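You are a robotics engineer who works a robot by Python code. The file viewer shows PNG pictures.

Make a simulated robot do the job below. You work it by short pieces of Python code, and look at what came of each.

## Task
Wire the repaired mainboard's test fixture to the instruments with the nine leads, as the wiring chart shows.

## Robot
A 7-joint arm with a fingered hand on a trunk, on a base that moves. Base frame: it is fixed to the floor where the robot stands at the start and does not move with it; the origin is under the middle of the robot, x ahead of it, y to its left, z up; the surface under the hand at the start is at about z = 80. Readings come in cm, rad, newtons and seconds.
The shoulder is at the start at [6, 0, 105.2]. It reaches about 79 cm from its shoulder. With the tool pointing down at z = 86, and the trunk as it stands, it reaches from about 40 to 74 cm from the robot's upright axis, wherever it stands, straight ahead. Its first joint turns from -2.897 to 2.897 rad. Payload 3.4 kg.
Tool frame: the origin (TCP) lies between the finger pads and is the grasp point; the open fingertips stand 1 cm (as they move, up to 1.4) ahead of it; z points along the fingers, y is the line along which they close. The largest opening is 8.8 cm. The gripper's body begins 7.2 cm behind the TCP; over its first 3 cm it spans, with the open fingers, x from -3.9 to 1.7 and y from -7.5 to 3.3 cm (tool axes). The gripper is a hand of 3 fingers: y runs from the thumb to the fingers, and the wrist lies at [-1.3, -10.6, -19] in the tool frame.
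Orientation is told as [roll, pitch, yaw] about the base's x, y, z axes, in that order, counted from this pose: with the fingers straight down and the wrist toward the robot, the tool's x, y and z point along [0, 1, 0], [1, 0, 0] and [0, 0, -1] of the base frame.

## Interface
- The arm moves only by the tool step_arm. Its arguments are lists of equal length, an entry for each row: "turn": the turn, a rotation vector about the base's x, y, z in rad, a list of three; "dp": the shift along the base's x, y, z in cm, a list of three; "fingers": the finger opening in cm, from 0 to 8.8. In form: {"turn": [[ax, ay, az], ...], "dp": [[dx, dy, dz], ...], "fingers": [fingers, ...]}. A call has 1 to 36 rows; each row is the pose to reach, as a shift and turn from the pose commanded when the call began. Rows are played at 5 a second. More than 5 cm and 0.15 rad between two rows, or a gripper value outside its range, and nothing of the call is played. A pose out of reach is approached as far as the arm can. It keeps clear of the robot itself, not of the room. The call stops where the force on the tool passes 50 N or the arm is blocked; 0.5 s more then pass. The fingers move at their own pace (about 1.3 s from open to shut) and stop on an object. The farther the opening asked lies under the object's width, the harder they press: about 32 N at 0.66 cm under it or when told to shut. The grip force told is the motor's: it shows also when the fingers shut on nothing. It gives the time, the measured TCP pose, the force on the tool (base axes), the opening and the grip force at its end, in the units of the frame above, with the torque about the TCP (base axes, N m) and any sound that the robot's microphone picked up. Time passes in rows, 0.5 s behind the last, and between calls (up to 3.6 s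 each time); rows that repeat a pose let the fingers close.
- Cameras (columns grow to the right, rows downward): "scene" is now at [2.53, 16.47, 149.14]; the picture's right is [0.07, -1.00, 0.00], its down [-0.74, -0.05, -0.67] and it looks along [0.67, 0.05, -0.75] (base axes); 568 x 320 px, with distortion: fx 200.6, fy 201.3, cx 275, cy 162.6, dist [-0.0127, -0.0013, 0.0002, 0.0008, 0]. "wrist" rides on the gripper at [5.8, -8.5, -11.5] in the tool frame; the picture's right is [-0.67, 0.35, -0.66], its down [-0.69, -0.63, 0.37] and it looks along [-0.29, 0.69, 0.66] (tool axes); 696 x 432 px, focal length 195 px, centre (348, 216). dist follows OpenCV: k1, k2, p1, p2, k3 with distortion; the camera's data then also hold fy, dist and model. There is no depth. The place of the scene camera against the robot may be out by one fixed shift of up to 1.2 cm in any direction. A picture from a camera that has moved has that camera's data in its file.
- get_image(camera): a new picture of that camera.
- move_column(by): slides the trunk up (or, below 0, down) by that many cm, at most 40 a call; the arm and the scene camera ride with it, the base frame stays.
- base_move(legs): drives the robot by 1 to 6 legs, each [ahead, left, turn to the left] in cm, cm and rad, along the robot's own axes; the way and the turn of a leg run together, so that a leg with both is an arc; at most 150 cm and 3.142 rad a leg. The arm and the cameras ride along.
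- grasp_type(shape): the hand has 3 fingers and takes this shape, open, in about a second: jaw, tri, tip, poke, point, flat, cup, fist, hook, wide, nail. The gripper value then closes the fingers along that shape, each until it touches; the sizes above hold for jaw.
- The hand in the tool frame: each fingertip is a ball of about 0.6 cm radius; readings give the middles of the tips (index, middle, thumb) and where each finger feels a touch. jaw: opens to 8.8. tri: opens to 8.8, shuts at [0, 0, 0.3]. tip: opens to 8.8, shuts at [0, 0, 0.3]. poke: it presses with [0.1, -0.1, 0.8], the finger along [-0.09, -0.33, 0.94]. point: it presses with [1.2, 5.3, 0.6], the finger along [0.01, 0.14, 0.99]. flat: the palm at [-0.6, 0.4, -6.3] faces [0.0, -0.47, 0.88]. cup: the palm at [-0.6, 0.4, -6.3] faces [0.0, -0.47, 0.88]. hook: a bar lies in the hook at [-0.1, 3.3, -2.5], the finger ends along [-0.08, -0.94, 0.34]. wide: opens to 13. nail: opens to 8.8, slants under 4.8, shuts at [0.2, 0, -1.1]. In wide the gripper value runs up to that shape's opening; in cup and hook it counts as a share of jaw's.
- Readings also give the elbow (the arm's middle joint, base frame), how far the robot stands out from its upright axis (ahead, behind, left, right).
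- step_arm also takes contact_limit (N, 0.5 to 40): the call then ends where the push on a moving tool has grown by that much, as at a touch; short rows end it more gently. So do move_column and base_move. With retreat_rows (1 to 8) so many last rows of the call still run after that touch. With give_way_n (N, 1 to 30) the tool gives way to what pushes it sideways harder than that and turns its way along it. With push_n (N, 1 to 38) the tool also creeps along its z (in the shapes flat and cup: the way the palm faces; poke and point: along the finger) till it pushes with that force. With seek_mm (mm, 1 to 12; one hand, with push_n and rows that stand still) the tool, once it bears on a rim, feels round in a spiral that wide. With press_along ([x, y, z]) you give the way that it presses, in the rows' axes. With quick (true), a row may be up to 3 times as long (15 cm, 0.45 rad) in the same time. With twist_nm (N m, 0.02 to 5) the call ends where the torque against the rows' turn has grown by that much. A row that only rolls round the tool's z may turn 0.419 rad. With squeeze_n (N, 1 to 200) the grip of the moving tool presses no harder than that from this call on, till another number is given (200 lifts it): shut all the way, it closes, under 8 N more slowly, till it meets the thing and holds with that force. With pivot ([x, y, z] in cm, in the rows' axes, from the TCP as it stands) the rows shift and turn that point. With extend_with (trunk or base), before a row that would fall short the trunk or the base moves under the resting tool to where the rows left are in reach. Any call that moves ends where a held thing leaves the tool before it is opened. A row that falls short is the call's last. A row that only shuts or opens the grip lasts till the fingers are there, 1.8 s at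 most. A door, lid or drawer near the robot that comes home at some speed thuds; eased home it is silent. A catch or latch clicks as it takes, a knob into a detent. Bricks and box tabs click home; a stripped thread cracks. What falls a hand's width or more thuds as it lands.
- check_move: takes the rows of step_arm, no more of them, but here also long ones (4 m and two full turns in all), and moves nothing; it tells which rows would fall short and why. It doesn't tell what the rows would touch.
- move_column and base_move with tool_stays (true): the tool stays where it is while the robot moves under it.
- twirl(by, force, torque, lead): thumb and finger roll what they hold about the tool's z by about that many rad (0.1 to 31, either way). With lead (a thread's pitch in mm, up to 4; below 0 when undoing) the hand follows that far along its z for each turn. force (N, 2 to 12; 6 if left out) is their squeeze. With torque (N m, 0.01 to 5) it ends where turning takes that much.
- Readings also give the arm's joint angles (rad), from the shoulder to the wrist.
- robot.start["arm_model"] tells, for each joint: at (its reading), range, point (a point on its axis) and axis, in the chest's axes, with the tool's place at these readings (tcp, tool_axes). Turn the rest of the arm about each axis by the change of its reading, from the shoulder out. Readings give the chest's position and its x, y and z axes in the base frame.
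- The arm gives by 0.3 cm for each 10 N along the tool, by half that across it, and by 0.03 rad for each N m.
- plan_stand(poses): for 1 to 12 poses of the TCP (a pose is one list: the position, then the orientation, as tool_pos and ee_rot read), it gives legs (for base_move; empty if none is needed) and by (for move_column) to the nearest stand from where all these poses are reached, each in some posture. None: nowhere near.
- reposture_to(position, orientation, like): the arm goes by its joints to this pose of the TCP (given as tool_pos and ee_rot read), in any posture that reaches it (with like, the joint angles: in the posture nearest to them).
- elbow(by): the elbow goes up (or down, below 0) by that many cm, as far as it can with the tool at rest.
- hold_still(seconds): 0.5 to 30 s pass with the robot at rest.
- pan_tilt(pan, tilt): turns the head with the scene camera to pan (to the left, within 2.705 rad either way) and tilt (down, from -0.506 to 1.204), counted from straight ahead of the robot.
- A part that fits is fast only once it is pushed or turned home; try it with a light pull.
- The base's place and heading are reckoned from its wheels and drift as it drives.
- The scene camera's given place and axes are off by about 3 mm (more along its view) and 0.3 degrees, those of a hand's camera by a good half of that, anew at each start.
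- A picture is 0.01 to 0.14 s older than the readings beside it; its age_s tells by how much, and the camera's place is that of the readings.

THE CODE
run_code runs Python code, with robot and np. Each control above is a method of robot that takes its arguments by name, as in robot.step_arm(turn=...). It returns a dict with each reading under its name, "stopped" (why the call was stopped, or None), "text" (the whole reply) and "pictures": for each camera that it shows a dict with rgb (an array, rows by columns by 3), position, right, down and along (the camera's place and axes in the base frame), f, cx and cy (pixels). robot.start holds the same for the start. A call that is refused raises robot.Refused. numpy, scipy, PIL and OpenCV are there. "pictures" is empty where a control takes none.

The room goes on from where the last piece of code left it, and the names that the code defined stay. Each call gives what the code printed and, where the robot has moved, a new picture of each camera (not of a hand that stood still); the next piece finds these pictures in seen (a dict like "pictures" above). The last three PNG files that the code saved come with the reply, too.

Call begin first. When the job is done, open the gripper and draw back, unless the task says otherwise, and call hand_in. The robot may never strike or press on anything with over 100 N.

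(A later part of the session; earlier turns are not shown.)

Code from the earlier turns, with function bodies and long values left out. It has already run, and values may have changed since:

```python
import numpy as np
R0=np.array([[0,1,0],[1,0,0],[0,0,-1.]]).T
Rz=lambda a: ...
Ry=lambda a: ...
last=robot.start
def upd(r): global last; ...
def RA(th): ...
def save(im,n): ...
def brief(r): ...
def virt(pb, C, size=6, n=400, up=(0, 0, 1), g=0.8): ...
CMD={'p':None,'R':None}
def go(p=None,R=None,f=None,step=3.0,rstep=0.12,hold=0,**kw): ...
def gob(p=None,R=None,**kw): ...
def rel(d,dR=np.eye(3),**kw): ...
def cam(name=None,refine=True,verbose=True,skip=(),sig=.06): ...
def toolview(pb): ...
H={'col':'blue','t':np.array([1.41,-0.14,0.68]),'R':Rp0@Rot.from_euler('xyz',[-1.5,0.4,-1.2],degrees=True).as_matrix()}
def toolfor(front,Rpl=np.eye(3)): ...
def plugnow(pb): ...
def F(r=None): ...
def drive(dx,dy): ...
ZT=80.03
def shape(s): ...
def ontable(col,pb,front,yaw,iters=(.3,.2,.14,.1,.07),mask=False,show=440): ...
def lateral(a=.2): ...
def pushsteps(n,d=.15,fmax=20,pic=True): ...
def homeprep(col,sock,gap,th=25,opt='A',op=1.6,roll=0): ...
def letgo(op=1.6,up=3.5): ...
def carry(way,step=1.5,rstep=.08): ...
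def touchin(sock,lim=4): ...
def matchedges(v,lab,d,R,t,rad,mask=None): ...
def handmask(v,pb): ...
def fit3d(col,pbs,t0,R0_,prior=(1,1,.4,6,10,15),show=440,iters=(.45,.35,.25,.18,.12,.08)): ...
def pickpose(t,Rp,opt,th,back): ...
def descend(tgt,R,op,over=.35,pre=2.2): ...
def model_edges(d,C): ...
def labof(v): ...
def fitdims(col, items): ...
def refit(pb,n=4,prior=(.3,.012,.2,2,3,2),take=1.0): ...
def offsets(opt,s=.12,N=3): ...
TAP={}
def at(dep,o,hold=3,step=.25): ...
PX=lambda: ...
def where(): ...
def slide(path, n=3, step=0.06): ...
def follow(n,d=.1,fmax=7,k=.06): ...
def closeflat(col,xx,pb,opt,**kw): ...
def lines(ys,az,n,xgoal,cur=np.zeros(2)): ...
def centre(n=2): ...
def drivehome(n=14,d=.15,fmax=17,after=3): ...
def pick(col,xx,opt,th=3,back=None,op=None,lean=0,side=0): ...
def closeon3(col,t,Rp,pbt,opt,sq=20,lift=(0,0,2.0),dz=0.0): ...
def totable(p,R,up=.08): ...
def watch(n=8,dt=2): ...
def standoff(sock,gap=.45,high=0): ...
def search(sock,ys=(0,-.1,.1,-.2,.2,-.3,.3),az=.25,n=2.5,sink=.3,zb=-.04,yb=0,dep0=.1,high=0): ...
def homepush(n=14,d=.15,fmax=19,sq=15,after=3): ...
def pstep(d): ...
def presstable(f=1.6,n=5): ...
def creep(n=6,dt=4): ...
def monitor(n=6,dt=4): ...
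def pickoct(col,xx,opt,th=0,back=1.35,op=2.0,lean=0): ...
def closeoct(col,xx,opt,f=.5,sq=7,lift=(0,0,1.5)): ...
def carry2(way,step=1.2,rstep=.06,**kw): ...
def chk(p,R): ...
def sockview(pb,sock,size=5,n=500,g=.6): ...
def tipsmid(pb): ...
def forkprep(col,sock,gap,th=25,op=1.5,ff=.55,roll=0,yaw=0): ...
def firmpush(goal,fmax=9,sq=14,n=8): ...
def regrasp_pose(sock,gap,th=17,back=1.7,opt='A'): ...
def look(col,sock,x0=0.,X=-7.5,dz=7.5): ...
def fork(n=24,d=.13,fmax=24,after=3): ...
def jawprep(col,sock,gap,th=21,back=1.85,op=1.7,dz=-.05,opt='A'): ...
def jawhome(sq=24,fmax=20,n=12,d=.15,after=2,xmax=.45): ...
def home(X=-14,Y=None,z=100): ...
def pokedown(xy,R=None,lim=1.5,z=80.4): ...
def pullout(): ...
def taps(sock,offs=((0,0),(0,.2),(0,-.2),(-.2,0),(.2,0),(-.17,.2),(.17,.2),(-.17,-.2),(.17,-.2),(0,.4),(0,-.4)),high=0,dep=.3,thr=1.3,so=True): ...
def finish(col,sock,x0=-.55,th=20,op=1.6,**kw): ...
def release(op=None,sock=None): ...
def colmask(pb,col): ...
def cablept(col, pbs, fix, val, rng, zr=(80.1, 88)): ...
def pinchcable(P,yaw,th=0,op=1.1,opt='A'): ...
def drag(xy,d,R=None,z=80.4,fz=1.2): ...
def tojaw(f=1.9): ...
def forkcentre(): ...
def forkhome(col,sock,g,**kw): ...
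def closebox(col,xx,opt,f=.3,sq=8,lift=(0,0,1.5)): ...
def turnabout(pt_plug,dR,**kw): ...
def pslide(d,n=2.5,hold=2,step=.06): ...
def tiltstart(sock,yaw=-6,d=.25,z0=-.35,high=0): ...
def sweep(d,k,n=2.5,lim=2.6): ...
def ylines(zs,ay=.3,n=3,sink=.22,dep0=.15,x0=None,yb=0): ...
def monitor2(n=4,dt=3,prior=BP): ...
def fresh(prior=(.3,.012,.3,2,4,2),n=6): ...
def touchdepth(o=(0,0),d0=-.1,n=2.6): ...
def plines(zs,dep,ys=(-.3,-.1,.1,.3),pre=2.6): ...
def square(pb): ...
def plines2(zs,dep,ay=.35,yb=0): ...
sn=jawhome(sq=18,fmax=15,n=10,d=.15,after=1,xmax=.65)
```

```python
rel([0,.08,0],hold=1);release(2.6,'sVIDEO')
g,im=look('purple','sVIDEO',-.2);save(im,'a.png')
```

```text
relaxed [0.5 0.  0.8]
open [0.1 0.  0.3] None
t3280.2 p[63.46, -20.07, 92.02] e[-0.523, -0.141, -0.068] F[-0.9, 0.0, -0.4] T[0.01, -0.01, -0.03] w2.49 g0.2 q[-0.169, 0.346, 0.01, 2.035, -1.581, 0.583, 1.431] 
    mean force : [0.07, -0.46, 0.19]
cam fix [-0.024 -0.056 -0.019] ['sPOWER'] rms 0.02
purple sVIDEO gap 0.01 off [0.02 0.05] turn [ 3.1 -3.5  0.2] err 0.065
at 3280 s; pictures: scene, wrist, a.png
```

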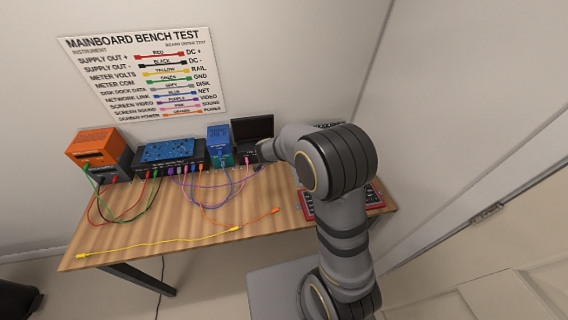

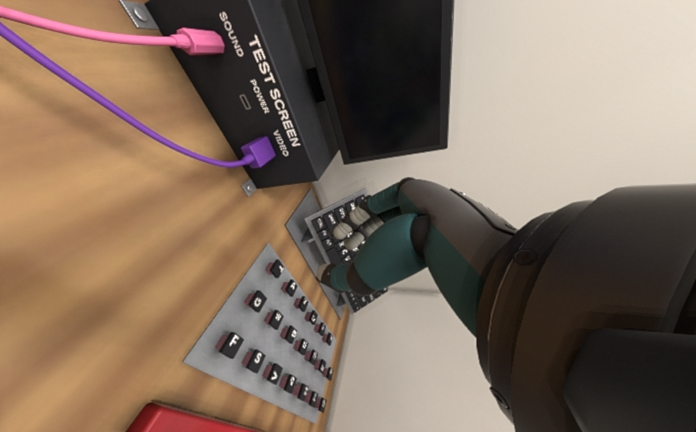

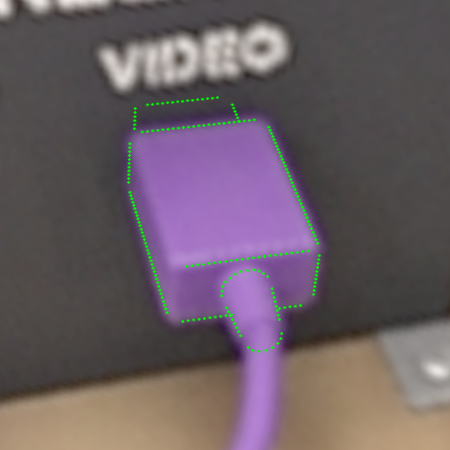

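```python
home(X=-14,Y=-15,z=100)
r=upd(robot.move_column(by=12));CMD['p']=None;print(r['text'][:300])
gob([-19,-18,94],R0,hold=3);pb=cam('o');xx,im0=ontable('orange',pb,[-24.1,-13.8],-75);save(im0,'b.png')
print(chk([xx[0]-.5,xx[1]+1.6,81],Rz(xx[3])@RA(2)))
```

```text
t3283.4 p[57.18, -15.1, 100.0] e[0.0, 0.001, -0.068] F[0.1, -0.7, 0.6] T[-0.01, -0.03, 0.0] w2.49 g0.0 q[-0.016, -0.063, 0.035, 2.119, -0.152, 0.447, 0.227] 
t: 3284.8
tool_pos: [57.18, -15.12, 107.27]
ee_rot: [0.0, 0.001, -0.068]
contact_force: [0.3, 0.1, 0.9]
ft_torque: [0.0, 0.01, -0.02]
gripper_width: 2.49
gripper_force: 0.1
shape: jaw
fingertips: [[0.53, 1.91, 0.34], [-0.88, 1.87, 0.37], [-0.06, -1.99, 0.32]]
joint angles: [0.04, -0.063, 0.089, 2.11
orange on table [-24.08 -13.87  80.03 -72.22] err 0.037
every row is in reach
fingertips at the last pose, as now bent (base frame): [[48.5, -10.7, 80.8], [48.9, -12.1, 80.8], [44.9, -12.1, 80.8]]
at 3287 s; pictures: scene, wrist, b.png
```

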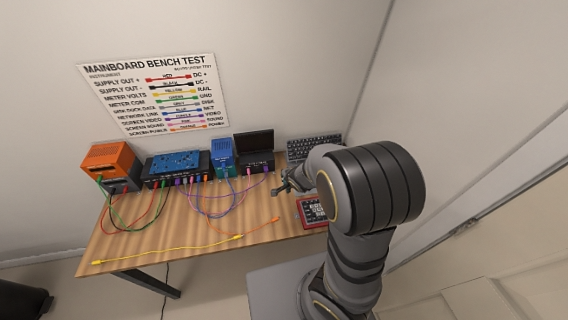

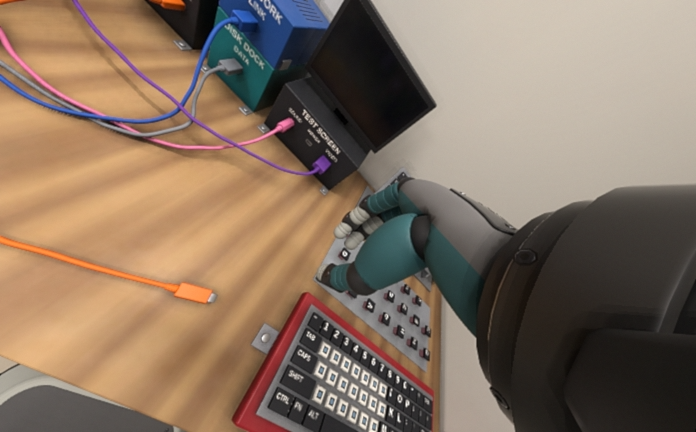

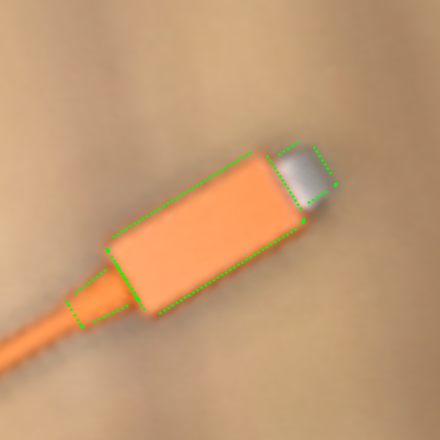

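```python
brief(gob([xx[0]-1,xx[1]+1,87],Rz(xx[3])@RA(2),f=2.0,hold=3));pb=cam('o');xx,im0=ontable('orange',pb,xx,xx[3]);save(im0,'b.png')
x3,im=pickoct('orange',xx,'A',th=2,back=1.8,op=2.0);save(im,'a.png')
```

```text
STOPPED: None ['row 2 (row 2: joint 4 at its end (1 is at the shoulder); short by 0.7 cm and 0.017 rad)']
t3287.7 p[49.43, -15.03, 91.01] e[-0.013, 0.0, 0.07] F[0.1, -0.9, 0.5] T[-0.01, 0.03, -0.01] w2.13 g0.1 q[-0.796, 0.215, -0.782, 2.559, -0.579, -0.265, 0.604] 
    out of reach, approached as far as the arm can : row 2 (row 2: joint 4 at its end (1 is at the shoulder); short by 0.7 cm and 0.017 rad)
orange on table [-24.06 -13.89  80.03 -73.34] err 0.017
STOPPED: None ['row 1 (row 1: joint 4 at its end (1 is at the shoulder); short by 0.9 cm and 0.017 rad)']
t3288.4 p[49.33, -14.49, 90.36] e[-0.022, 0.004, 0.089] F[0.5, 0.8, -0.7] T[0.02, -0.04, 0.03] w2.16 g0.1 q[-0.808, 0.253, -0.777, 2.56, -0.555, -0.295, 0.59] 
    out of reach, approached as far as the arm can : row 1 (row 1: joint 4 at its end (1 is at the shoulder); short by 0.9 cm and 0.017 rad)
STOPPED: None ['row 3 (row 3: joint 4 at its end (1 is at the shoulder); short by 0.9 cm and 0.017 rad)']
t3297.8 p[46.78, -11.67, 81.01] e[-0.022, 0.008, 0.119] F[0.0, -0.4, -0.3] T[0.05, 0.0, -0.01] w2.16 g0.0 q[-0.862, 0.745, -0.602, 2.536, -0.243, -0.674, 0.62] 
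    touch : [[0.86, 1.65, 0.99], None, None]
cam fix [0.002 0.034 0.002] ['sPOWER'] rms 0.02
tool [-24.635 -12.183  80.975] aim [-24.581 -12.157  81.13 ]
orange on table [-24.   -13.88  80.03 -72.4 ] err 0.055
pressed [ 0.1 -0.1  5.5] 1.31 [None, [-0.87, 0.68, 0.28], [-0.06, -0.53, 0.5]] tp [-24.72 -12.2   81.25] tips [[-23.66, -11.51, 80.93], [-23.38, -12.89, 80.88], [-25.37, -12.15, 81.31]]
orange on table [-24.13 -13.93  80.03 -74.88] err 0.058
plug in tool [-1.79  0.26  0.93]
at 3300 s; pictures: scene, wrist, b.png, a.png
```

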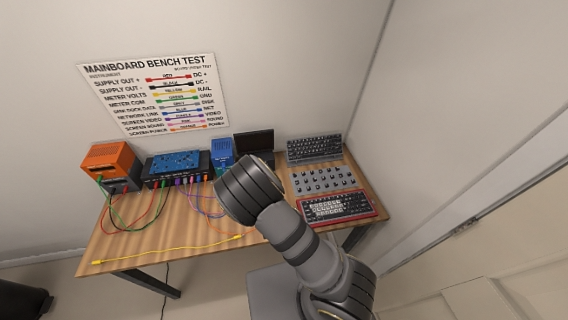

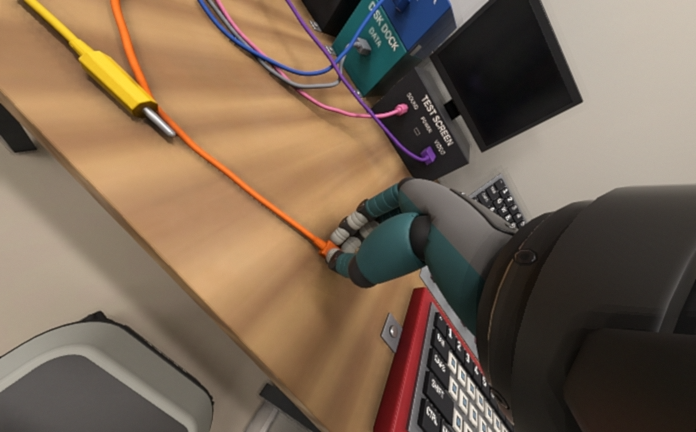

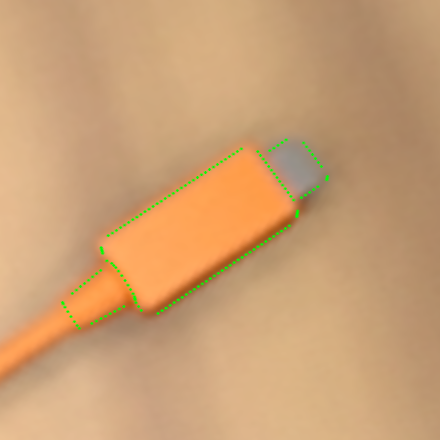

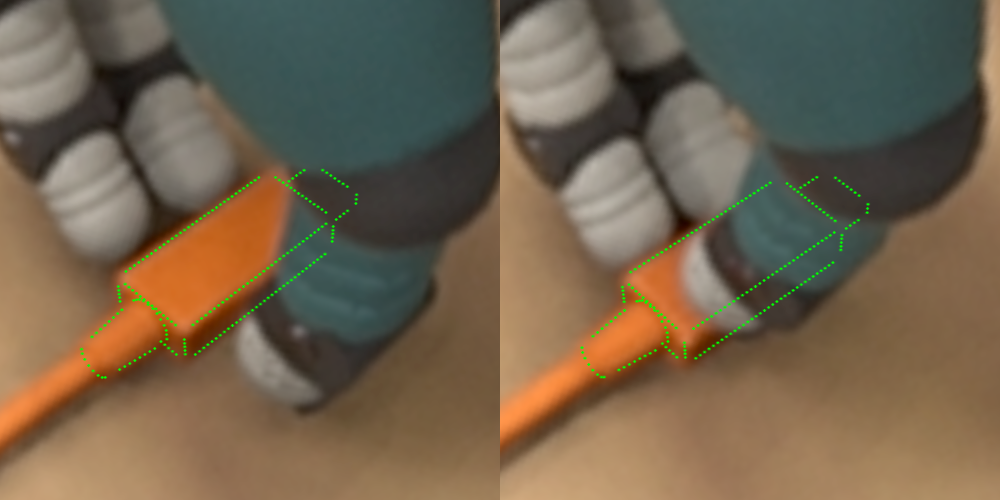

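```python
go(f=2.2,hold=5);brief(rel([0,0,3.5],step=.8))
drive(-4.5,0)
brief(gob([-14,-18,90],R0,hold=3));pb=cam('r',sig=.15)
brief(gob([-25,-13,86],Rz(-73)@RA(2),f=2.0,hold=3));pb=cam('o');xx,im0=ontable('orange',pb,xx,xx[3]);save(im0,'b.png')
```

```text
STOPPED: None ['row 3 (row 3: joint 4 at its end (1 is at the shoulder); short by 0.5 cm and 0.0 rad)']
t3303.3 p[46.8, -11.56, 82.69] e[-0.021, 0.006, 0.118] F[-0.1, 0.8, -0.2] T[0.0, 0.01, 0.02] w2.16 g0.1 q[-0.873, 0.663, -0.634, 2.56, -0.272, -0.625, 0.604] 
    out of reach, approached as far as the arm can : row 3 (row 3: joint 4 at its end (1 is at the shoulder); short by 0.5 cm and 0.0 rad)
base [5.11, -17.0, -0.015] None [42.2, 27.6, 27.1, 27.3]
t3306.5 p[56.86, -18.09, 90.1] e[-0.002, -0.002, -0.067] F[0.1, -0.1, 0.6] T[-0.02, 0.02, 0.0] w2.16 g0.1 q[-0.211, 0.503, -0.274, 2.075, -0.887, -0.112, 0.983] 
    mean force : [0.25, -0.35, -0.04]
cam fix [-0.055 -0.2   -0.074] ['sPOWER'] rms 0.01
t3308.3 p[46.61, -12.33, 86.11] e[-0.035, -0.001, 0.23] F[0.5, -0.2, -0.4] T[-0.01, -0.01, 0.0] w2.06 g0.1 q[-0.691, 0.51, -0.607, 2.454, -0.572, -0.482, 0.597] 
    mean force : [-0.45, 0.21, 0.14]
cam fix [-0.035 -0.059 -0.069] ['sPOWER'] rms 0.05
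orange on table [-24.12 -13.9   80.03 -72.52] err 0.02
at 3308 s; pictures: scene, wrist, b.png
```

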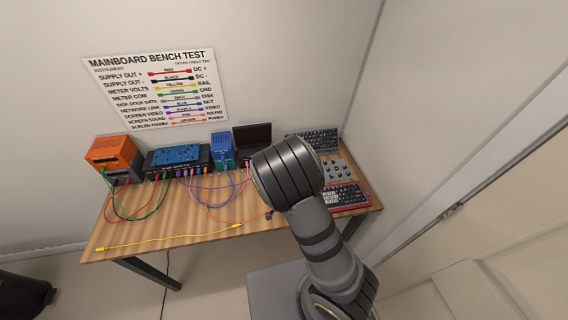

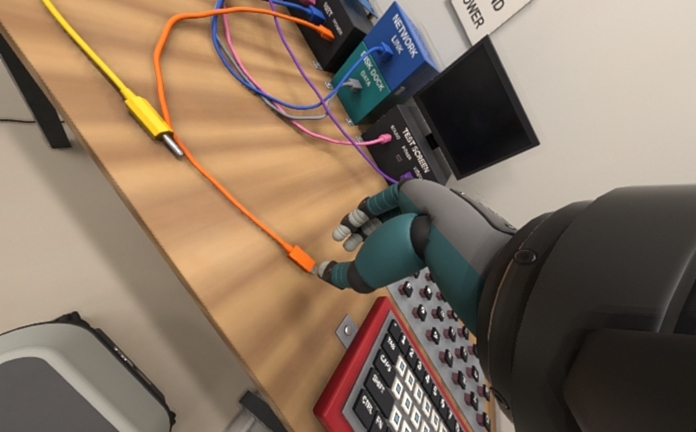

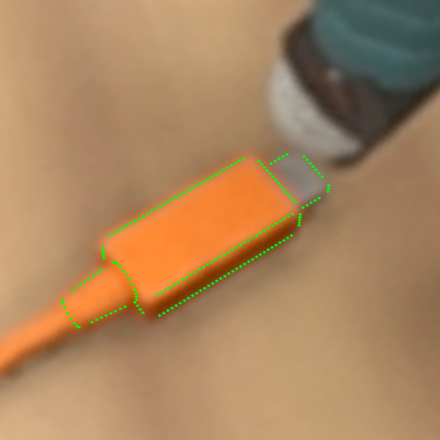

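```python
pb2,x2,im0=pick('orange',xx,'A',th=2,back=1.8,op=2.0,lean=2)
pb3=presstable(f=1.8,n=8)
x3,im1=ontable('orange',pb3,x2,x2[3],iters=(.2,.14,.1,.07),mask=True,show=500)
print('plug in tool',(pb3['tR'].T@(np.r_[x3[:2],ZT+.325]-pb3['tp'])).round(2));save(np.hstack([im0,im1]),'a.png')
```

```text
t3309.0 p[46.84, -11.7, 85.77] e[-0.034, -0.031, 0.236] F[-0.2, -1.3, -0.6] T[0.01, -0.02, -0.03] w2.06 g0.0 q[-0.719, 0.538, -0.611, 2.456, -0.513, -0.529, 0.567] 
cam fix [-0.073 -0.052 -0.148] ['sPOWER'] rms 0.06
STOPPED: stopped in row 12: the force on the tool changed by as much as was asked; the commanded pose now lies on the row's line, as far along as the tool got []
t3314.9 p[46.81, -11.6, 81.12] e[-0.033, -0.031, 0.238] F[-0.4, -0.4, 1.0] T[-0.03, 0.01, 0.02] w2.07 g0.0 q[-0.686, 0.763, -0.545, 2.389, -0.4, -0.672, 0.55] STOP: stopped in row 12: the force on the tool changed by as much as was asked; the commanded pose now lies on the row's line, as far along as the tool got
    touch : [None, None, [0.29, -1.99, 1.01]]
    stopped in row 12 : the force on the tool changed by as much as was asked; the commanded pose now lies on the row's line, as far along as the tool got
cam fix [ 0.009 -0.033  0.028] ['sPOWER'] rms 0.03
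tool [-24.585 -12.201  81.017] aim [-24.674 -12.177  81.13 ]
orange on table [-24.01 -13.86  80.03 -71.38] err 0.07
pressed [ 0.4 -0.4  7.7] 1.81 [None, None, [0.3, -1.95, 1.04]] tp [-24.54 -12.14  80.99] tips [[-23.26, -11.25, 80.66], [-22.89, -12.52, 80.69], [-26.02, -12.64, 80.79]]
orange on table [-23.85 -13.77  80.03 -69.56] err 0.059
plug in tool [-1.74  0.15  0.7 ]
at 3319 s; pictures: scene, wrist, a.png
```

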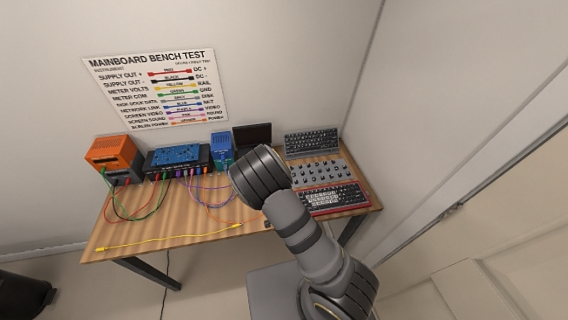

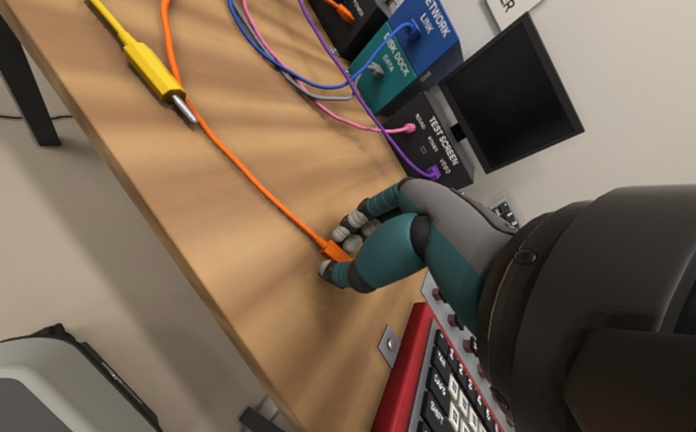

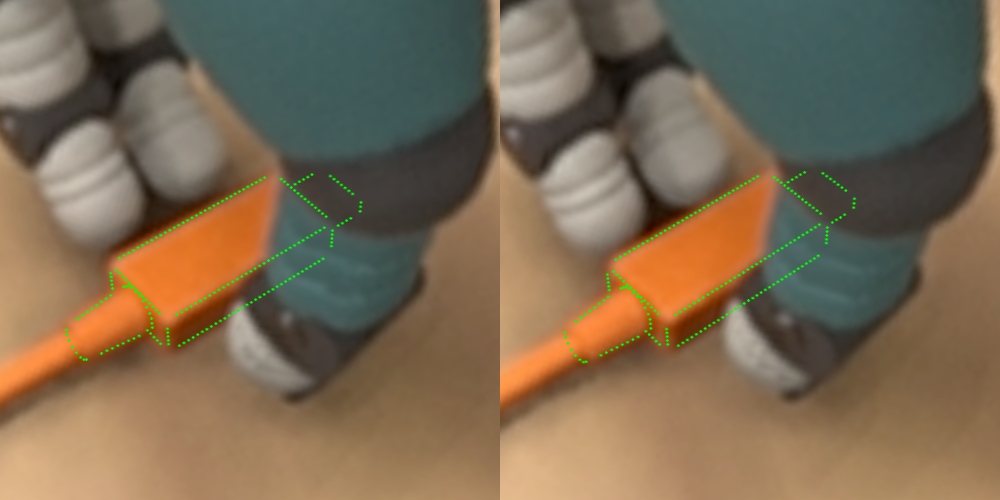

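```python
r=rel([0,0,-.05],hold=3);print(F(),r.get('touch'))
x3[3]=-72.3;x3[:2]=[-23.98,-13.82]
im=closebox('orange',x3,'A',f=.3,sq=7);H['pitch']=0;H['R0']=H['R'].copy();save(im,'a.png');print(H['t'],H['R'].round(3),last['fingertips'])
```

```text
[ 0.8 -0.7  9. ] [None, None, [0.19, -1.72, 0.95]]
t3322.2 p[46.67, -11.57, 81.12] e[-0.034, -0.027, 0.239] F[-3.3, -0.7, 10.7] T[-0.01, 0.23, 0.0] w0.78 g7.3 q[-0.686, 0.761, -0.541, 2.389, -0.398, -0.667, 0.552] 
    mean force : [-3.14, -0.93, 10.35]
    touch : [[0.59, 0.39, 0.3], [-0.98, 0.56, 0.27], [0.06, -1.46, 0.82]]
tp [-24.87 -12.17  81.07] tips [[-24.2, -11.41, 80.75], [-23.65, -12.73, 80.94], [-26.1, -12.65, 80.79]]
t3323.4 p[46.79, -11.5, 82.31] e[-0.034, -0.031, 0.238] F[-0.1, -0.1, 0.4] T[-0.02, 0.04, -0.02] w0.74 g6.9 q[-0.691, 0.702, -0.557, 2.416, -0.417, -0.641, 0.545] 
    touch : [[0.54, 0.48, 0.28], [-1.06, 0.59, 0.37], [-0.01, -0.79, 0.37]]
expected [-1.82  0.33  0.78]
touch [[0.52, 0.51, 0.3], [-1.0, 0.59, 0.3], [-0.01, -0.81, 0.34]] w 0.74
in hand: shift [-0.08  0.    0.25] roll,pitch,yaw [ 0.2 -2.9  1.7] front [-1.75 -0.16  0.54] err 0.037
[-1.752 -0.157  0.537] [[-0.999  0.033  0.016]
 [ 0.033  0.999  0.022]
 [-0.015  0.023 -1.   ]] [[0.52, 0.81, 0.41], [-0.9, 0.99, 0.18], [-0.02, -1.23, 0.32]]
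at 3325 s; pictures: scene, wrist, a.png
```

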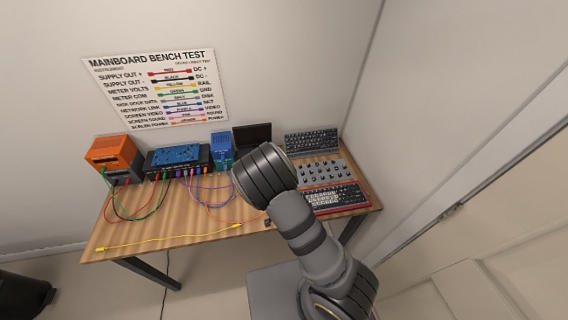

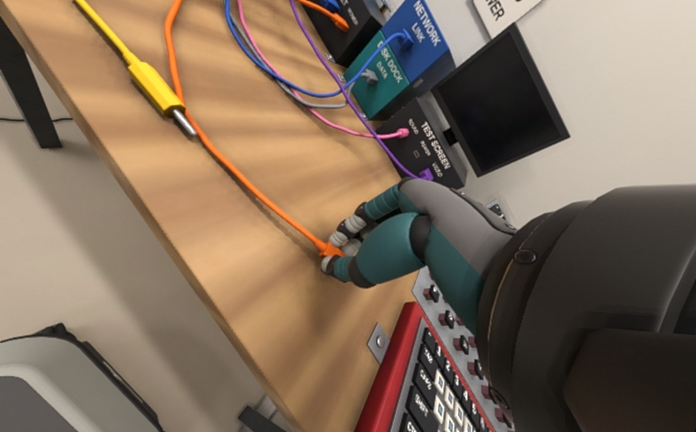

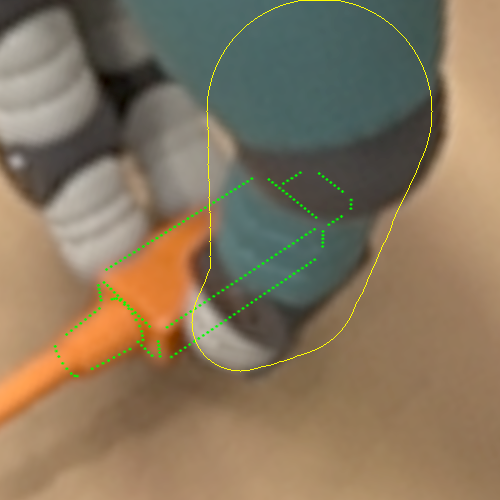

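```python
ok=carry2([(-22.5,-13.5,85,-72),(-16.5,-12,87.5,-62)],contact_limit=3);print(ok)
if ok:
    drive(5.5,0);r=rel([0,0,0],hold=2);print(r.get('touch'))
    ok=carry2([(-8,-10,87.5,-30),(-6,-8.62,86.5,0)],contact_limit=3);print(ok)
    if ok:
        save(fresh(),'a.png');pb=cam('v',sig=.25);print(plugnow(pb));print(chk(*toolfor([.7,-8.62,84.55])))
```

```text
(-22.5, -13.5, 85, -72) F [-1.  -0.8  0.2] w 0.74 6.9 q [-0.613, 0.553, -0.529, 2.382, -0.585, -0.497, 0.648]
(-16.5, -12, 87.5, -62) F [-0.5 -0.   0.7] w 0.87 6.9 q [-0.374, 0.555, -0.356, 2.131, -1.105, -0.407, 0.937]
True
base [10.75, -16.71, -0.012] None [53.8, 25.4, 27.1, 27.3]
[[0.47, 0.48, 0.32], [-1.02, 0.57, 0.21], [-0.14, -0.8, 0.3]]
(-8, -10, 87.5, -30) F [-0.5 -0.7 -0.6] w 0.78 7.1 q [-0.248, 0.724, -0.353, 1.813, -1.735, -0.771, 1.063]
(-6, -8.62, 86.5, 0) F [ 0.  -0.4  0.7] w 0.69 7.3 q [-0.187, 0.96, -0.351, 1.407, -2.019, -1.133, 0.963]
True
touch [[0.53, 0.49, 0.32], [-0.94, 0.63, 0.33], [-0.09, -0.78, 0.34]] w 0.71
in hand: shift [ 0.08 -0.   -0.16] roll,pitch,yaw [-0.4  1.3  0.2] front [-1.83 -0.1   0.7 ] err 0.031
[-1.83 -0.1   0.7 ] [-0.4  1.3  0.2] [[0.52, 0.81, 0.41], [-0.91, 1.0, 0.26], [-0.11, -1.19, 0.24]]
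cam fix [-0.075 -0.002 -0.074] ['sPOWER'] rms 0.0
(array([-5.882, -8.453, 86.19 ]), array([-0.457,  1.28 ,  0.047]))
every row is in reach
fingertips at the last pose, as now bent (base frame): [[70.1, -8.6, 84.8], [71.5, -8.6, 84.9], [70.5, -10.7, 84.8]]
at 3340 s; pictures: scene, wrist, a.png
```

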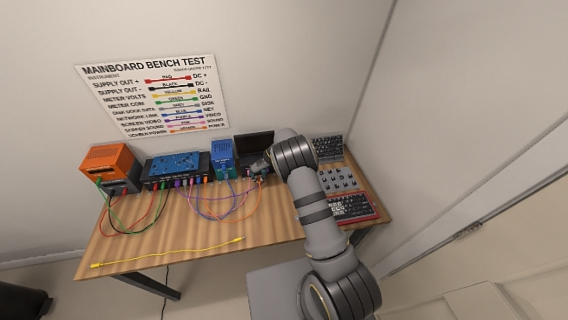

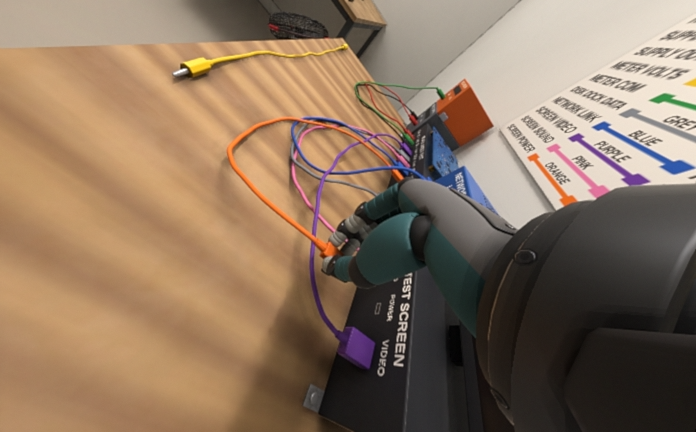

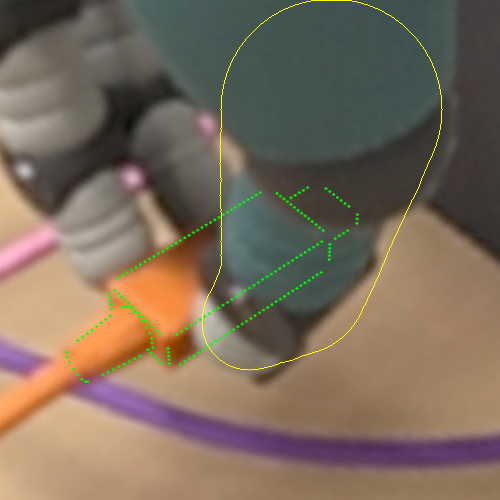

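```python
if standoff('sPOWER',gap=.5,high=1.0):
    dep,f=touchdepth((-.35,0),n=3.3);print(plines2([0,-.1,.1,-.2,.2],dep))
```

```text
cam fix [-0.032 -0.1   -0.102] ['sPOWER'] rms 0.03
move [ 4.59 -0.18 -1.53]
standoff (array([-1.359, -8.641, 84.744]), array([-0.057,  0.186, -0.079])) F [-0.1  0.1 -0.5] [[0.53, 0.48, 0.36], [-0.9, 0.6, 0.29], [0.0, -0.81, 0.31]]
depth 0.35 [-3.   0.4 -0. ] [-0.46 -9.02 84.56]
0 [-2.8  0.6 -0.2] [-2.  -1.   0.1] [-3.2 -0.2  0.6] [-0.29 -8.68 84.66] 0.8 
-0.1 [-1.8 -0.  -0.2] [-1.4  0.6 -0.2] [-0. -0. -0.] [-0.21 -8.64 84.54] 0.72 
True
at 3367 s; pictures: scene, wrist
```

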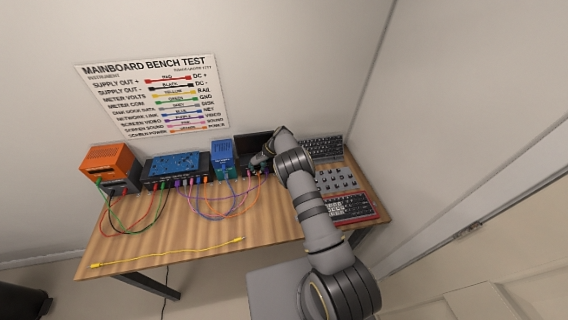

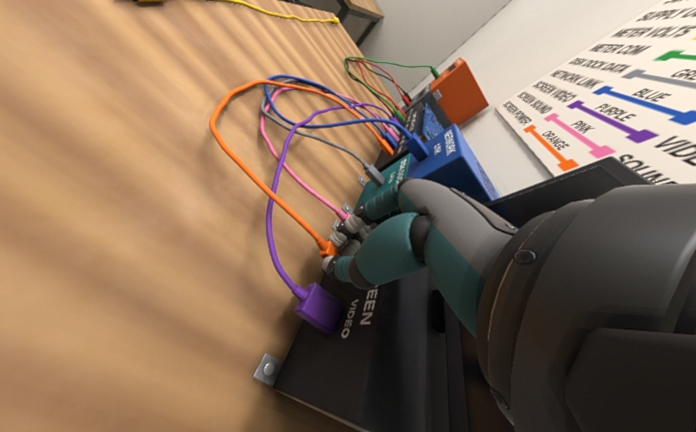

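```python
tH,RH=H['t'].copy(),H['R'].copy()
save(fresh(n=3),'a.png');t2=H['t'].copy();H['t'],H['R']=tH,RH
for i in range(4):
    r=rel([.1,0,0],hold=2);print(i,where().round(2),F(),r['ft_torque'],r['gripper_width'])
    if F()[0]<-2.3:break
o=lateral(.28);print(where())
```

```text
touch [[0.52, 0.52, 0.31], [-0.96, 0.6, 0.79], [0.0, -0.71, 0.32]] w 0.72
in hand: shift [-0.07 -0.   -0.43] roll,pitch,yaw [-1.1 10.4 -1.1] front [-1.76 -0.07  1.13] err 0.049
[-1.76 -0.07  1.13] [-1.2 10.4 -1.2] [[0.59, 0.95, 0.36], [-0.87, 0.93, 0.23], [0.04, -1.18, 0.24]]
0 [-0.18 -8.69 84.52] [-0.9  0.5 -0.2] [-0.03, 0.03, 0.0] 0.72
1 [-0.19 -8.73 84.68] [-1.2 -0.1  0.1] [0.02, 0.03, 0.0] 0.71
2 [-0.03 -8.72 84.66] [-3.   0.3  0.5] [-0.01, 0.05, -0.01] 0.71
Y+,Y-,Z+,Z-,0: [-2.5 -0.4  0.7] [-1.1 -0.1 -0.2] [-0.6  0.1 -0.2] [ 0.1 -0.1 -0.2] [ 0.1  0.4 -0.4]
[ 0.019 -8.75  84.508]
at 3376 s; pictures: scene, wrist, a.png
```

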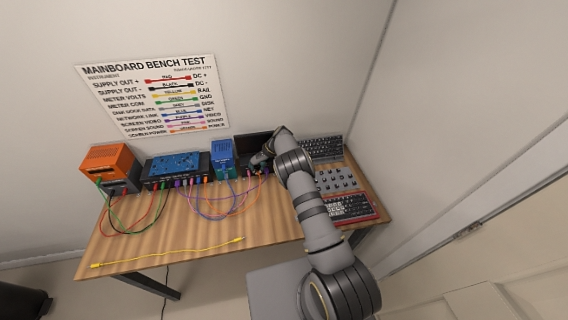

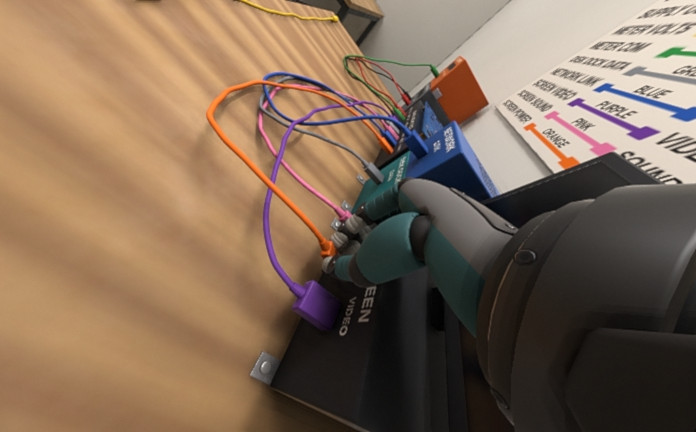

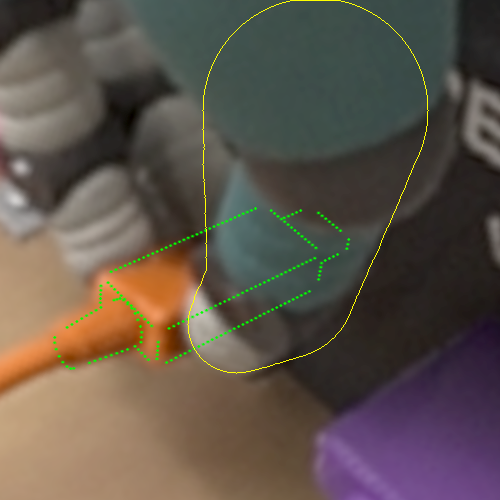

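```python
r=rel([-1.2,0,0],step=.3,hold=1);print(F(),r.get('touch'))
r=rel([-1.5,0,1.8],step=.6,hold=1);print(F(),r.get('touch'),r['gripper_width'])
pb=cam(verbose=False);save(virt(toolview(pb),[-.5,0,.7],6.5,500,up=(0,0,-1),g=.7)[0],'a.png')
ok=carry2([(-11,-10,86.5,-15),(-15.5,-12.5,84,-45),(-15.5,-12.5,82.3,-45)],contact_limit=3);print(ok)
pb=cam(verbose=False);save(virt(toolview(pb),[-.5,0,.7],6.5,500,up=(0,0,-1),g=.7)[0],'b.png')
```

```text
[-0.4  0.7 -0.4] [[0.36, 0.5, 0.32], [-0.61, 0.66, 0.85], [0.05, -0.7, 0.25]]
[ 0.2 -0.4 -0.9] [[0.45, 0.52, 0.35], [-0.66, 0.51, 0.83], [0.06, -0.69, 0.29]] 0.89
(-11, -10, 86.5, -15) F [ 0.2 -0.1 -0.6] w 0.81 6.4 q [-0.225, 0.724, -0.36, 1.859, -1.808, -0.902, 0.836]
(-15.5, -12.5, 84, -45) F [-0.7  0.4 -0.1] w 0.8 6.9 q [-0.236, 0.607, -0.302, 2.236, -1.15, -0.621, 0.581]
(-15.5, -12.5, 82.3, -45) F [-0.  -1.1 -1.2] w 0.8 6.1 q [-0.232, 0.67, -0.295, 2.218, -1.086, -0.646, 0.52]
True
at 3387 s; pictures: scene, wrist, a.png, b.png
```

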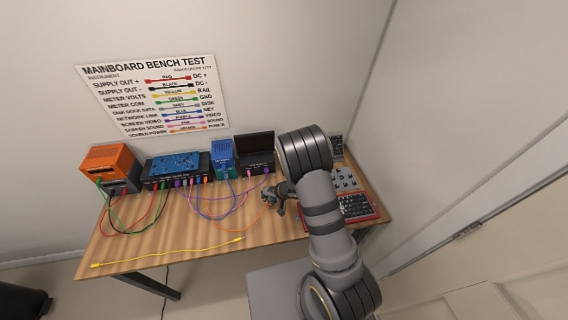

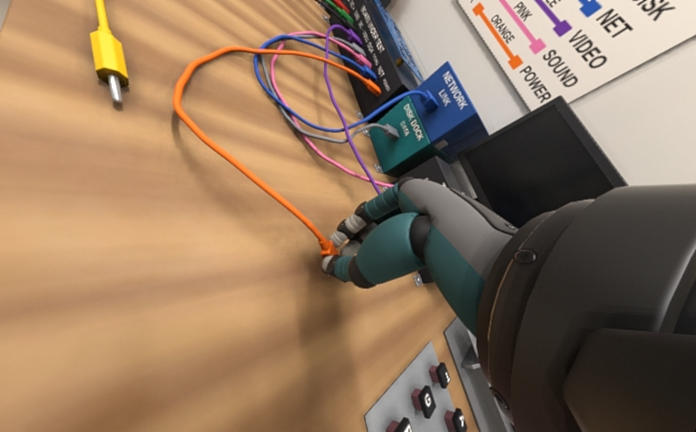

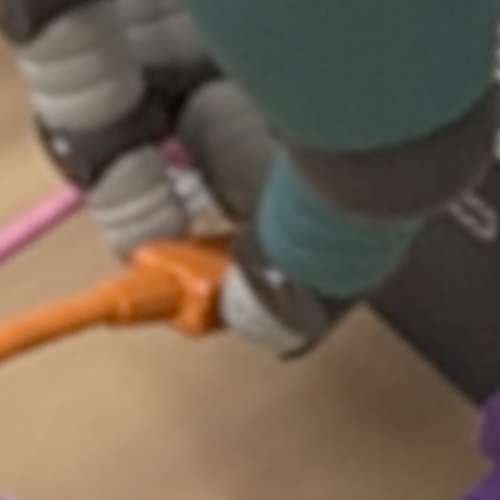

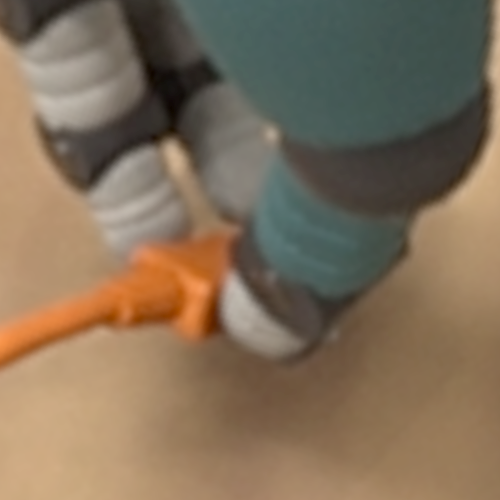

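```python
r=rel([0,0,-1.9],step=.15,contact_limit=2.0,hold=1);brief(r)
go(f=1.3,hold=4);r=go(f=2.1,hold=4);brief(r)
rel([0,0,4],step=1);r=rel([-1,-1,1],hold=3);pb=cam('o')
xx,im0=ontable('orange',pb,[-15.5,-12.5],-45);save(im0,'b.png')
```

```text
STOPPED: stopped in row 9: the force on the tool changed by as much as was asked; the commanded pose now lies on the row's line, as far along as the tool got []
t3389.1 p[54.85, -10.95, 82.01] e[-0.009, -0.033, 0.687] F[0.1, -0.2, 0.6] T[-0.01, 0.02, 0.03] w0.81 g7.3 q[-0.232, 0.705, -0.29, 2.206, -1.052, -0.658, 0.49] STOP: stopped in row 9: the force on the tool changed by as much as was asked; the commanded pose now lies on the row's line, as far along as the tool got
    touch : [[0.39, 0.5, 0.3], [-0.58, 0.54, 0.84], [0.04, -0.7, 0.36]]
    stopped in row 9 : the force on the tool changed by as much as was asked; the commanded pose now lies on the row's line, as far along as the tool got
t3392.0 p[54.87, -10.96, 82.01] e[-0.009, -0.033, 0.687] F[-0.4, -0.1, 1.1] T[-0.02, -0.04, 0.0] w2.04 g0.0 q[-0.23, 0.705, -0.29, 2.206, -1.054, -0.658, 0.492] 
    mean force : [-0.08, -0.23, 0.08]
orange on table [-15.4  -12.3   80.03 -38.06] err 0.022
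at 3394 s; pictures: scene, wrist, b.png
```

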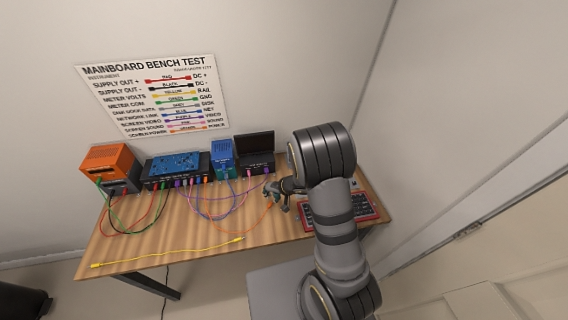

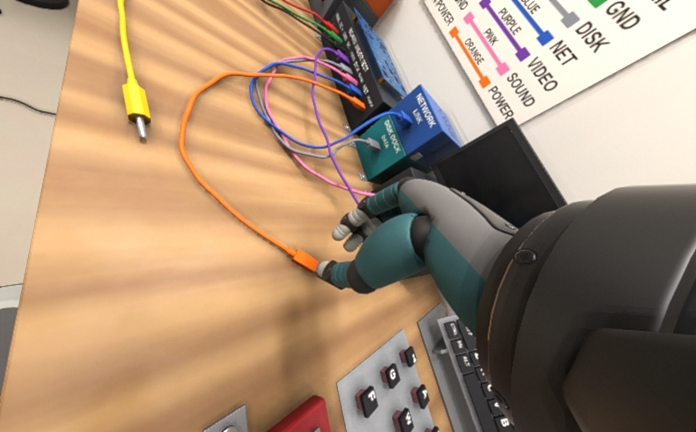

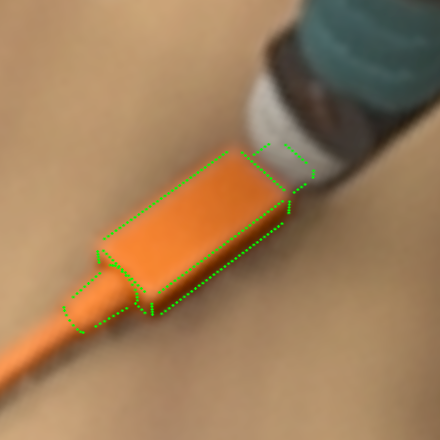

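```python
pb2,x2,im0=pick('orange',xx,'A',th=-1.5,back=1.55,op=2.0,lean=0)
pb3=presstable(f=1.8,n=9)
x3,im1=ontable('orange',pb3,x2,x2[3],iters=(.2,.14,.1,.07),mask=True,show=500)
print('plug in tool',(pb3['tR'].T@(np.r_[x3[:2],ZT+.325]-pb3['tp'])).round(2));save(np.hstack([im0,im1]),'a.png')
```

```text
t3395.2 p[54.79, -11.42, 85.95] e[0.029, 0.0, 0.838] F[0.4, -0.6, 0.5] T[-0.03, 0.01, -0.03] w2.04 g0.0 q[-0.183, 0.59, -0.302, 2.162, -1.51, -0.668, 0.782] 
STOPPED: stopped in row 12: the force on the tool changed by as much as was asked; the commanded pose now lies on the row's line, as far along as the tool got []
t3401.1 p[54.69, -11.31, 81.02] e[0.03, 0.0, 0.834] F[-0.8, -0.5, 1.6] T[0.0, 0.04, 0.02] w2.02 g0.1 q[-0.154, 0.759, -0.255, 2.105, -1.333, -0.679, 0.604] STOP: stopped in row 12: the force on the tool changed by as much as was asked; the commanded pose now lies on the row's line, as far along as the tool got
    touch : [None, None, [0.4, -1.98, 1.05]]
    stopped in row 12 : the force on the tool changed by as much as was asked; the commanded pose now lies on the row's line, as far along as the tool got
tool [-16.673 -11.273  80.889] aim [-16.614 -11.353  81.13 ]
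orange on table [-15.3  -12.3   80.03 -36.91] err 0.059
STOPPED: stopped in row 5: the held thing left the tool; the commanded pose is now the measured one []
pressed [-1.5 -1.   9.2] 1.89 [[0.72, 1.43, 1.0], None, [0.29, -1.8, 1.04]] tp [-16.68 -11.29  80.85] tips [[-16.27, -9.93, 80.69], [-15.14, -10.72, 80.52], [-17.58, -12.54, 80.66]]
orange on table [-15.23 -12.23  80.03 -36.26] err 0.047
plug in tool [-1.73  0.16  0.44]
at 3406 s; pictures: scene, wrist, a.png
```

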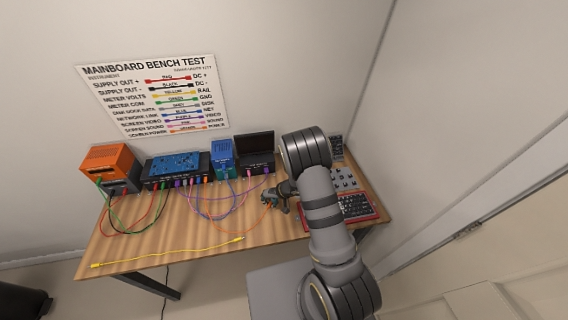

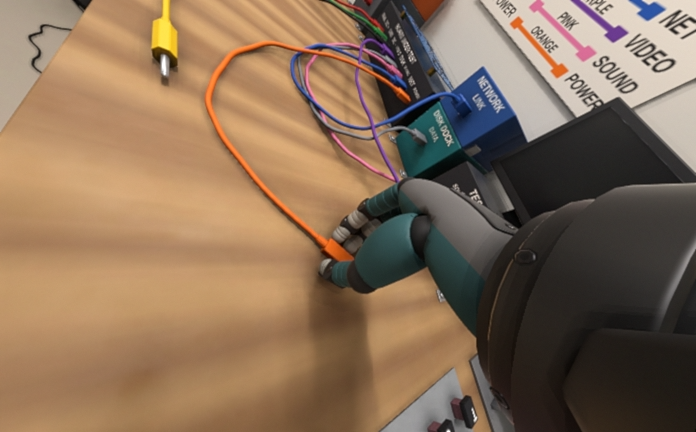

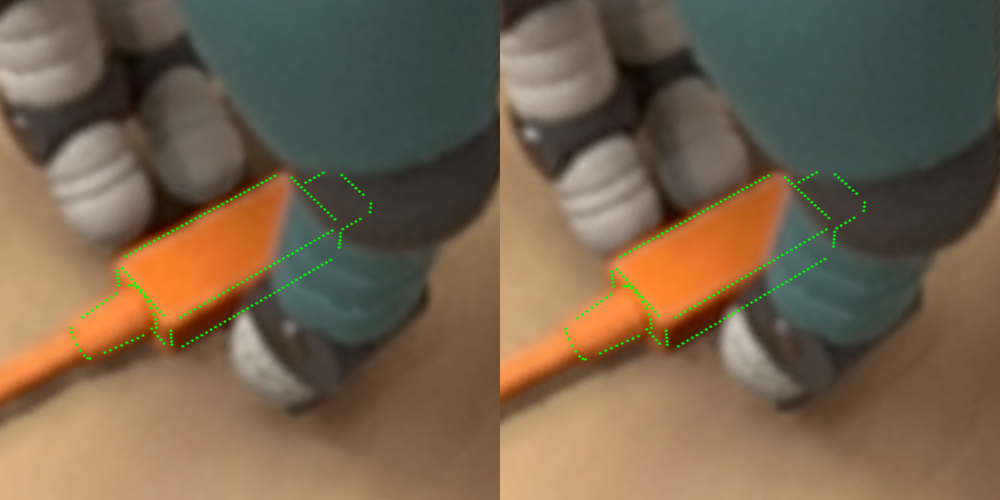

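```python
rel([0,0,.6],hold=1);ax=Rz(-37.5)
rel(ax@[.28,.08,0],ax@Ry(2.5)@ax.T,hold=2)
r=rel([0,0,-.7],step=.1,contact_limit=2.5,hold=1);print(r.get('touch'))
pb3=presstable(f=1.8,n=9);print(last['fingertips'])
x3,im1=ontable('orange',pb3,x2,x2[3],iters=(.2,.14,.1,.07),mask=True,show=500)
print('plug in tool',(pb3['tR'].T@(np.r_[x3[:2],ZT+.325]-pb3['tp'])).round(2));save(im1,'a.png')
```

```text
STOPPED: stopped in row 7: the force on the tool changed by as much as was asked; the commanded pose now lies on the row's line, as far along as the tool got []
[None, [-1.34, 1.22, 0.9], None]
pressed [-0.9  1.1  9. ] 1.79 [[0.13, 1.38, 0.86], [-1.31, 1.1, 0.78], [0.2, -1.48, 0.95]] tp [-16.41 -11.54  80.9 ] tips [[-15.95, -10.16, 80.67], [-14.9, -11.05, 80.57], [-17.22, -12.58, 80.69]]
[[0.48, 1.36, 0.27], [-0.9, 1.31, 0.27], [-0.02, -1.33, 0.21]]
orange on table [-15.11 -12.35  80.03 -35.56] err 0.042
plug in tool [-1.55  0.17  0.44]
at 3415 s; pictures: scene, wrist, a.png
```

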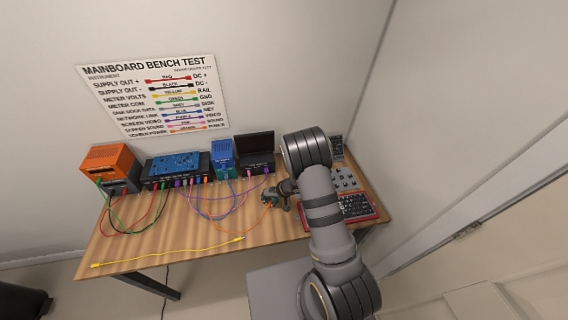

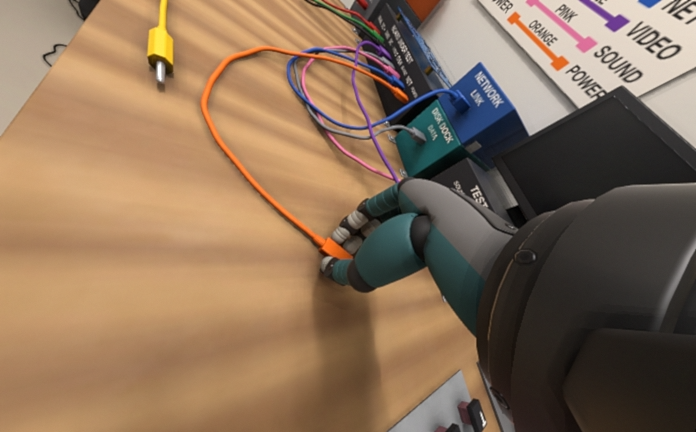

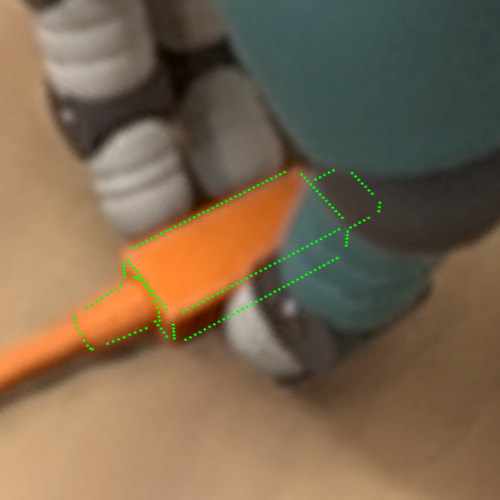

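```python
x3[3]=-37
im=closebox('orange',x3,'A',f=.3,sq=8);print(H['t'],H['R'].round(3),last['fingertips'])
H['R0']=pb3['tR'].T@Rz(-37);print(H['R0'].round(3));save(fresh(),'a.png')
```

```text
t3417.5 p[55.06, -11.32, 81.05] e[0.07, -0.002, 0.838] F[0.7, 0.1, 7.7] T[-0.02, 0.01, -0.01] w1.4 g7.8 q[-0.133, 0.782, -0.253, 2.065, -1.407, -0.703, 0.684] 
    mean force : [-0.03, -0.05, 8.86]
    touch : [[0.47, 0.73, 0.4], [-1.06, 0.78, 0.64], [0.25, -1.0, 0.43]]
tp [-16.57 -11.36  80.97] tips [[-16.29, -10.31, 80.7], [-15.09, -10.94, 80.59], [-17.26, -12.21, 80.8]]
t3419.0 p[54.93, -11.34, 82.08] e[0.069, 0.001, 0.836] F[-0.4, -0.8, 0.3] T[-0.01, 0.01, 0.01] w1.39 g7.6 q[-0.138, 0.74, -0.262, 2.082, -1.445, -0.7, 0.723] 
    touch : [[0.52, 0.7, 0.29], [-0.94, 0.75, 0.22], [-0.08, -0.63, 0.22]]
expected [-1.79  0.13  0.49]
touch [[0.49, 0.66, 0.28], [-0.89, 0.71, 0.18], [0.15, -0.59, 0.22]] w 1.39
in hand: shift [-0.29  0.    0.17] roll,pitch,yaw [-0.3 -0.7  0.3] front [-1.49  0.04  0.34] err 0.047
[-1.49   0.038  0.339] [[-0.996  0.026  0.081]
 [ 0.026  1.     0.005]
 [-0.081  0.007 -0.997]] [[0.52, 1.09, 0.36], [-0.92, 1.25, 0.31], [0.11, -1.18, 0.19]]
[[-0.997  0.022  0.068]
 [ 0.023  1.     0.003]
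 [-0.068  0.004 -0.998]]
touch [[0.49, 0.71, 0.32], [-0.89, 0.68, 0.2], [0.1, -0.58, 0.2]] w 1.46
in hand: shift [0.03 0.   0.  ] roll,pitch,yaw [-0.2 -1.3  0.4] front [-1.52  0.05  0.34] err 0.035
[-1.52  0.05  0.34] [-0.2 -1.3  0.4] [[0.52, 1.09, 0.36], [-0.86, 1.08, 0.2], [0.0, -1.11, 0.1]]
at 3424 s; pictures: scene, wrist, a.png
```

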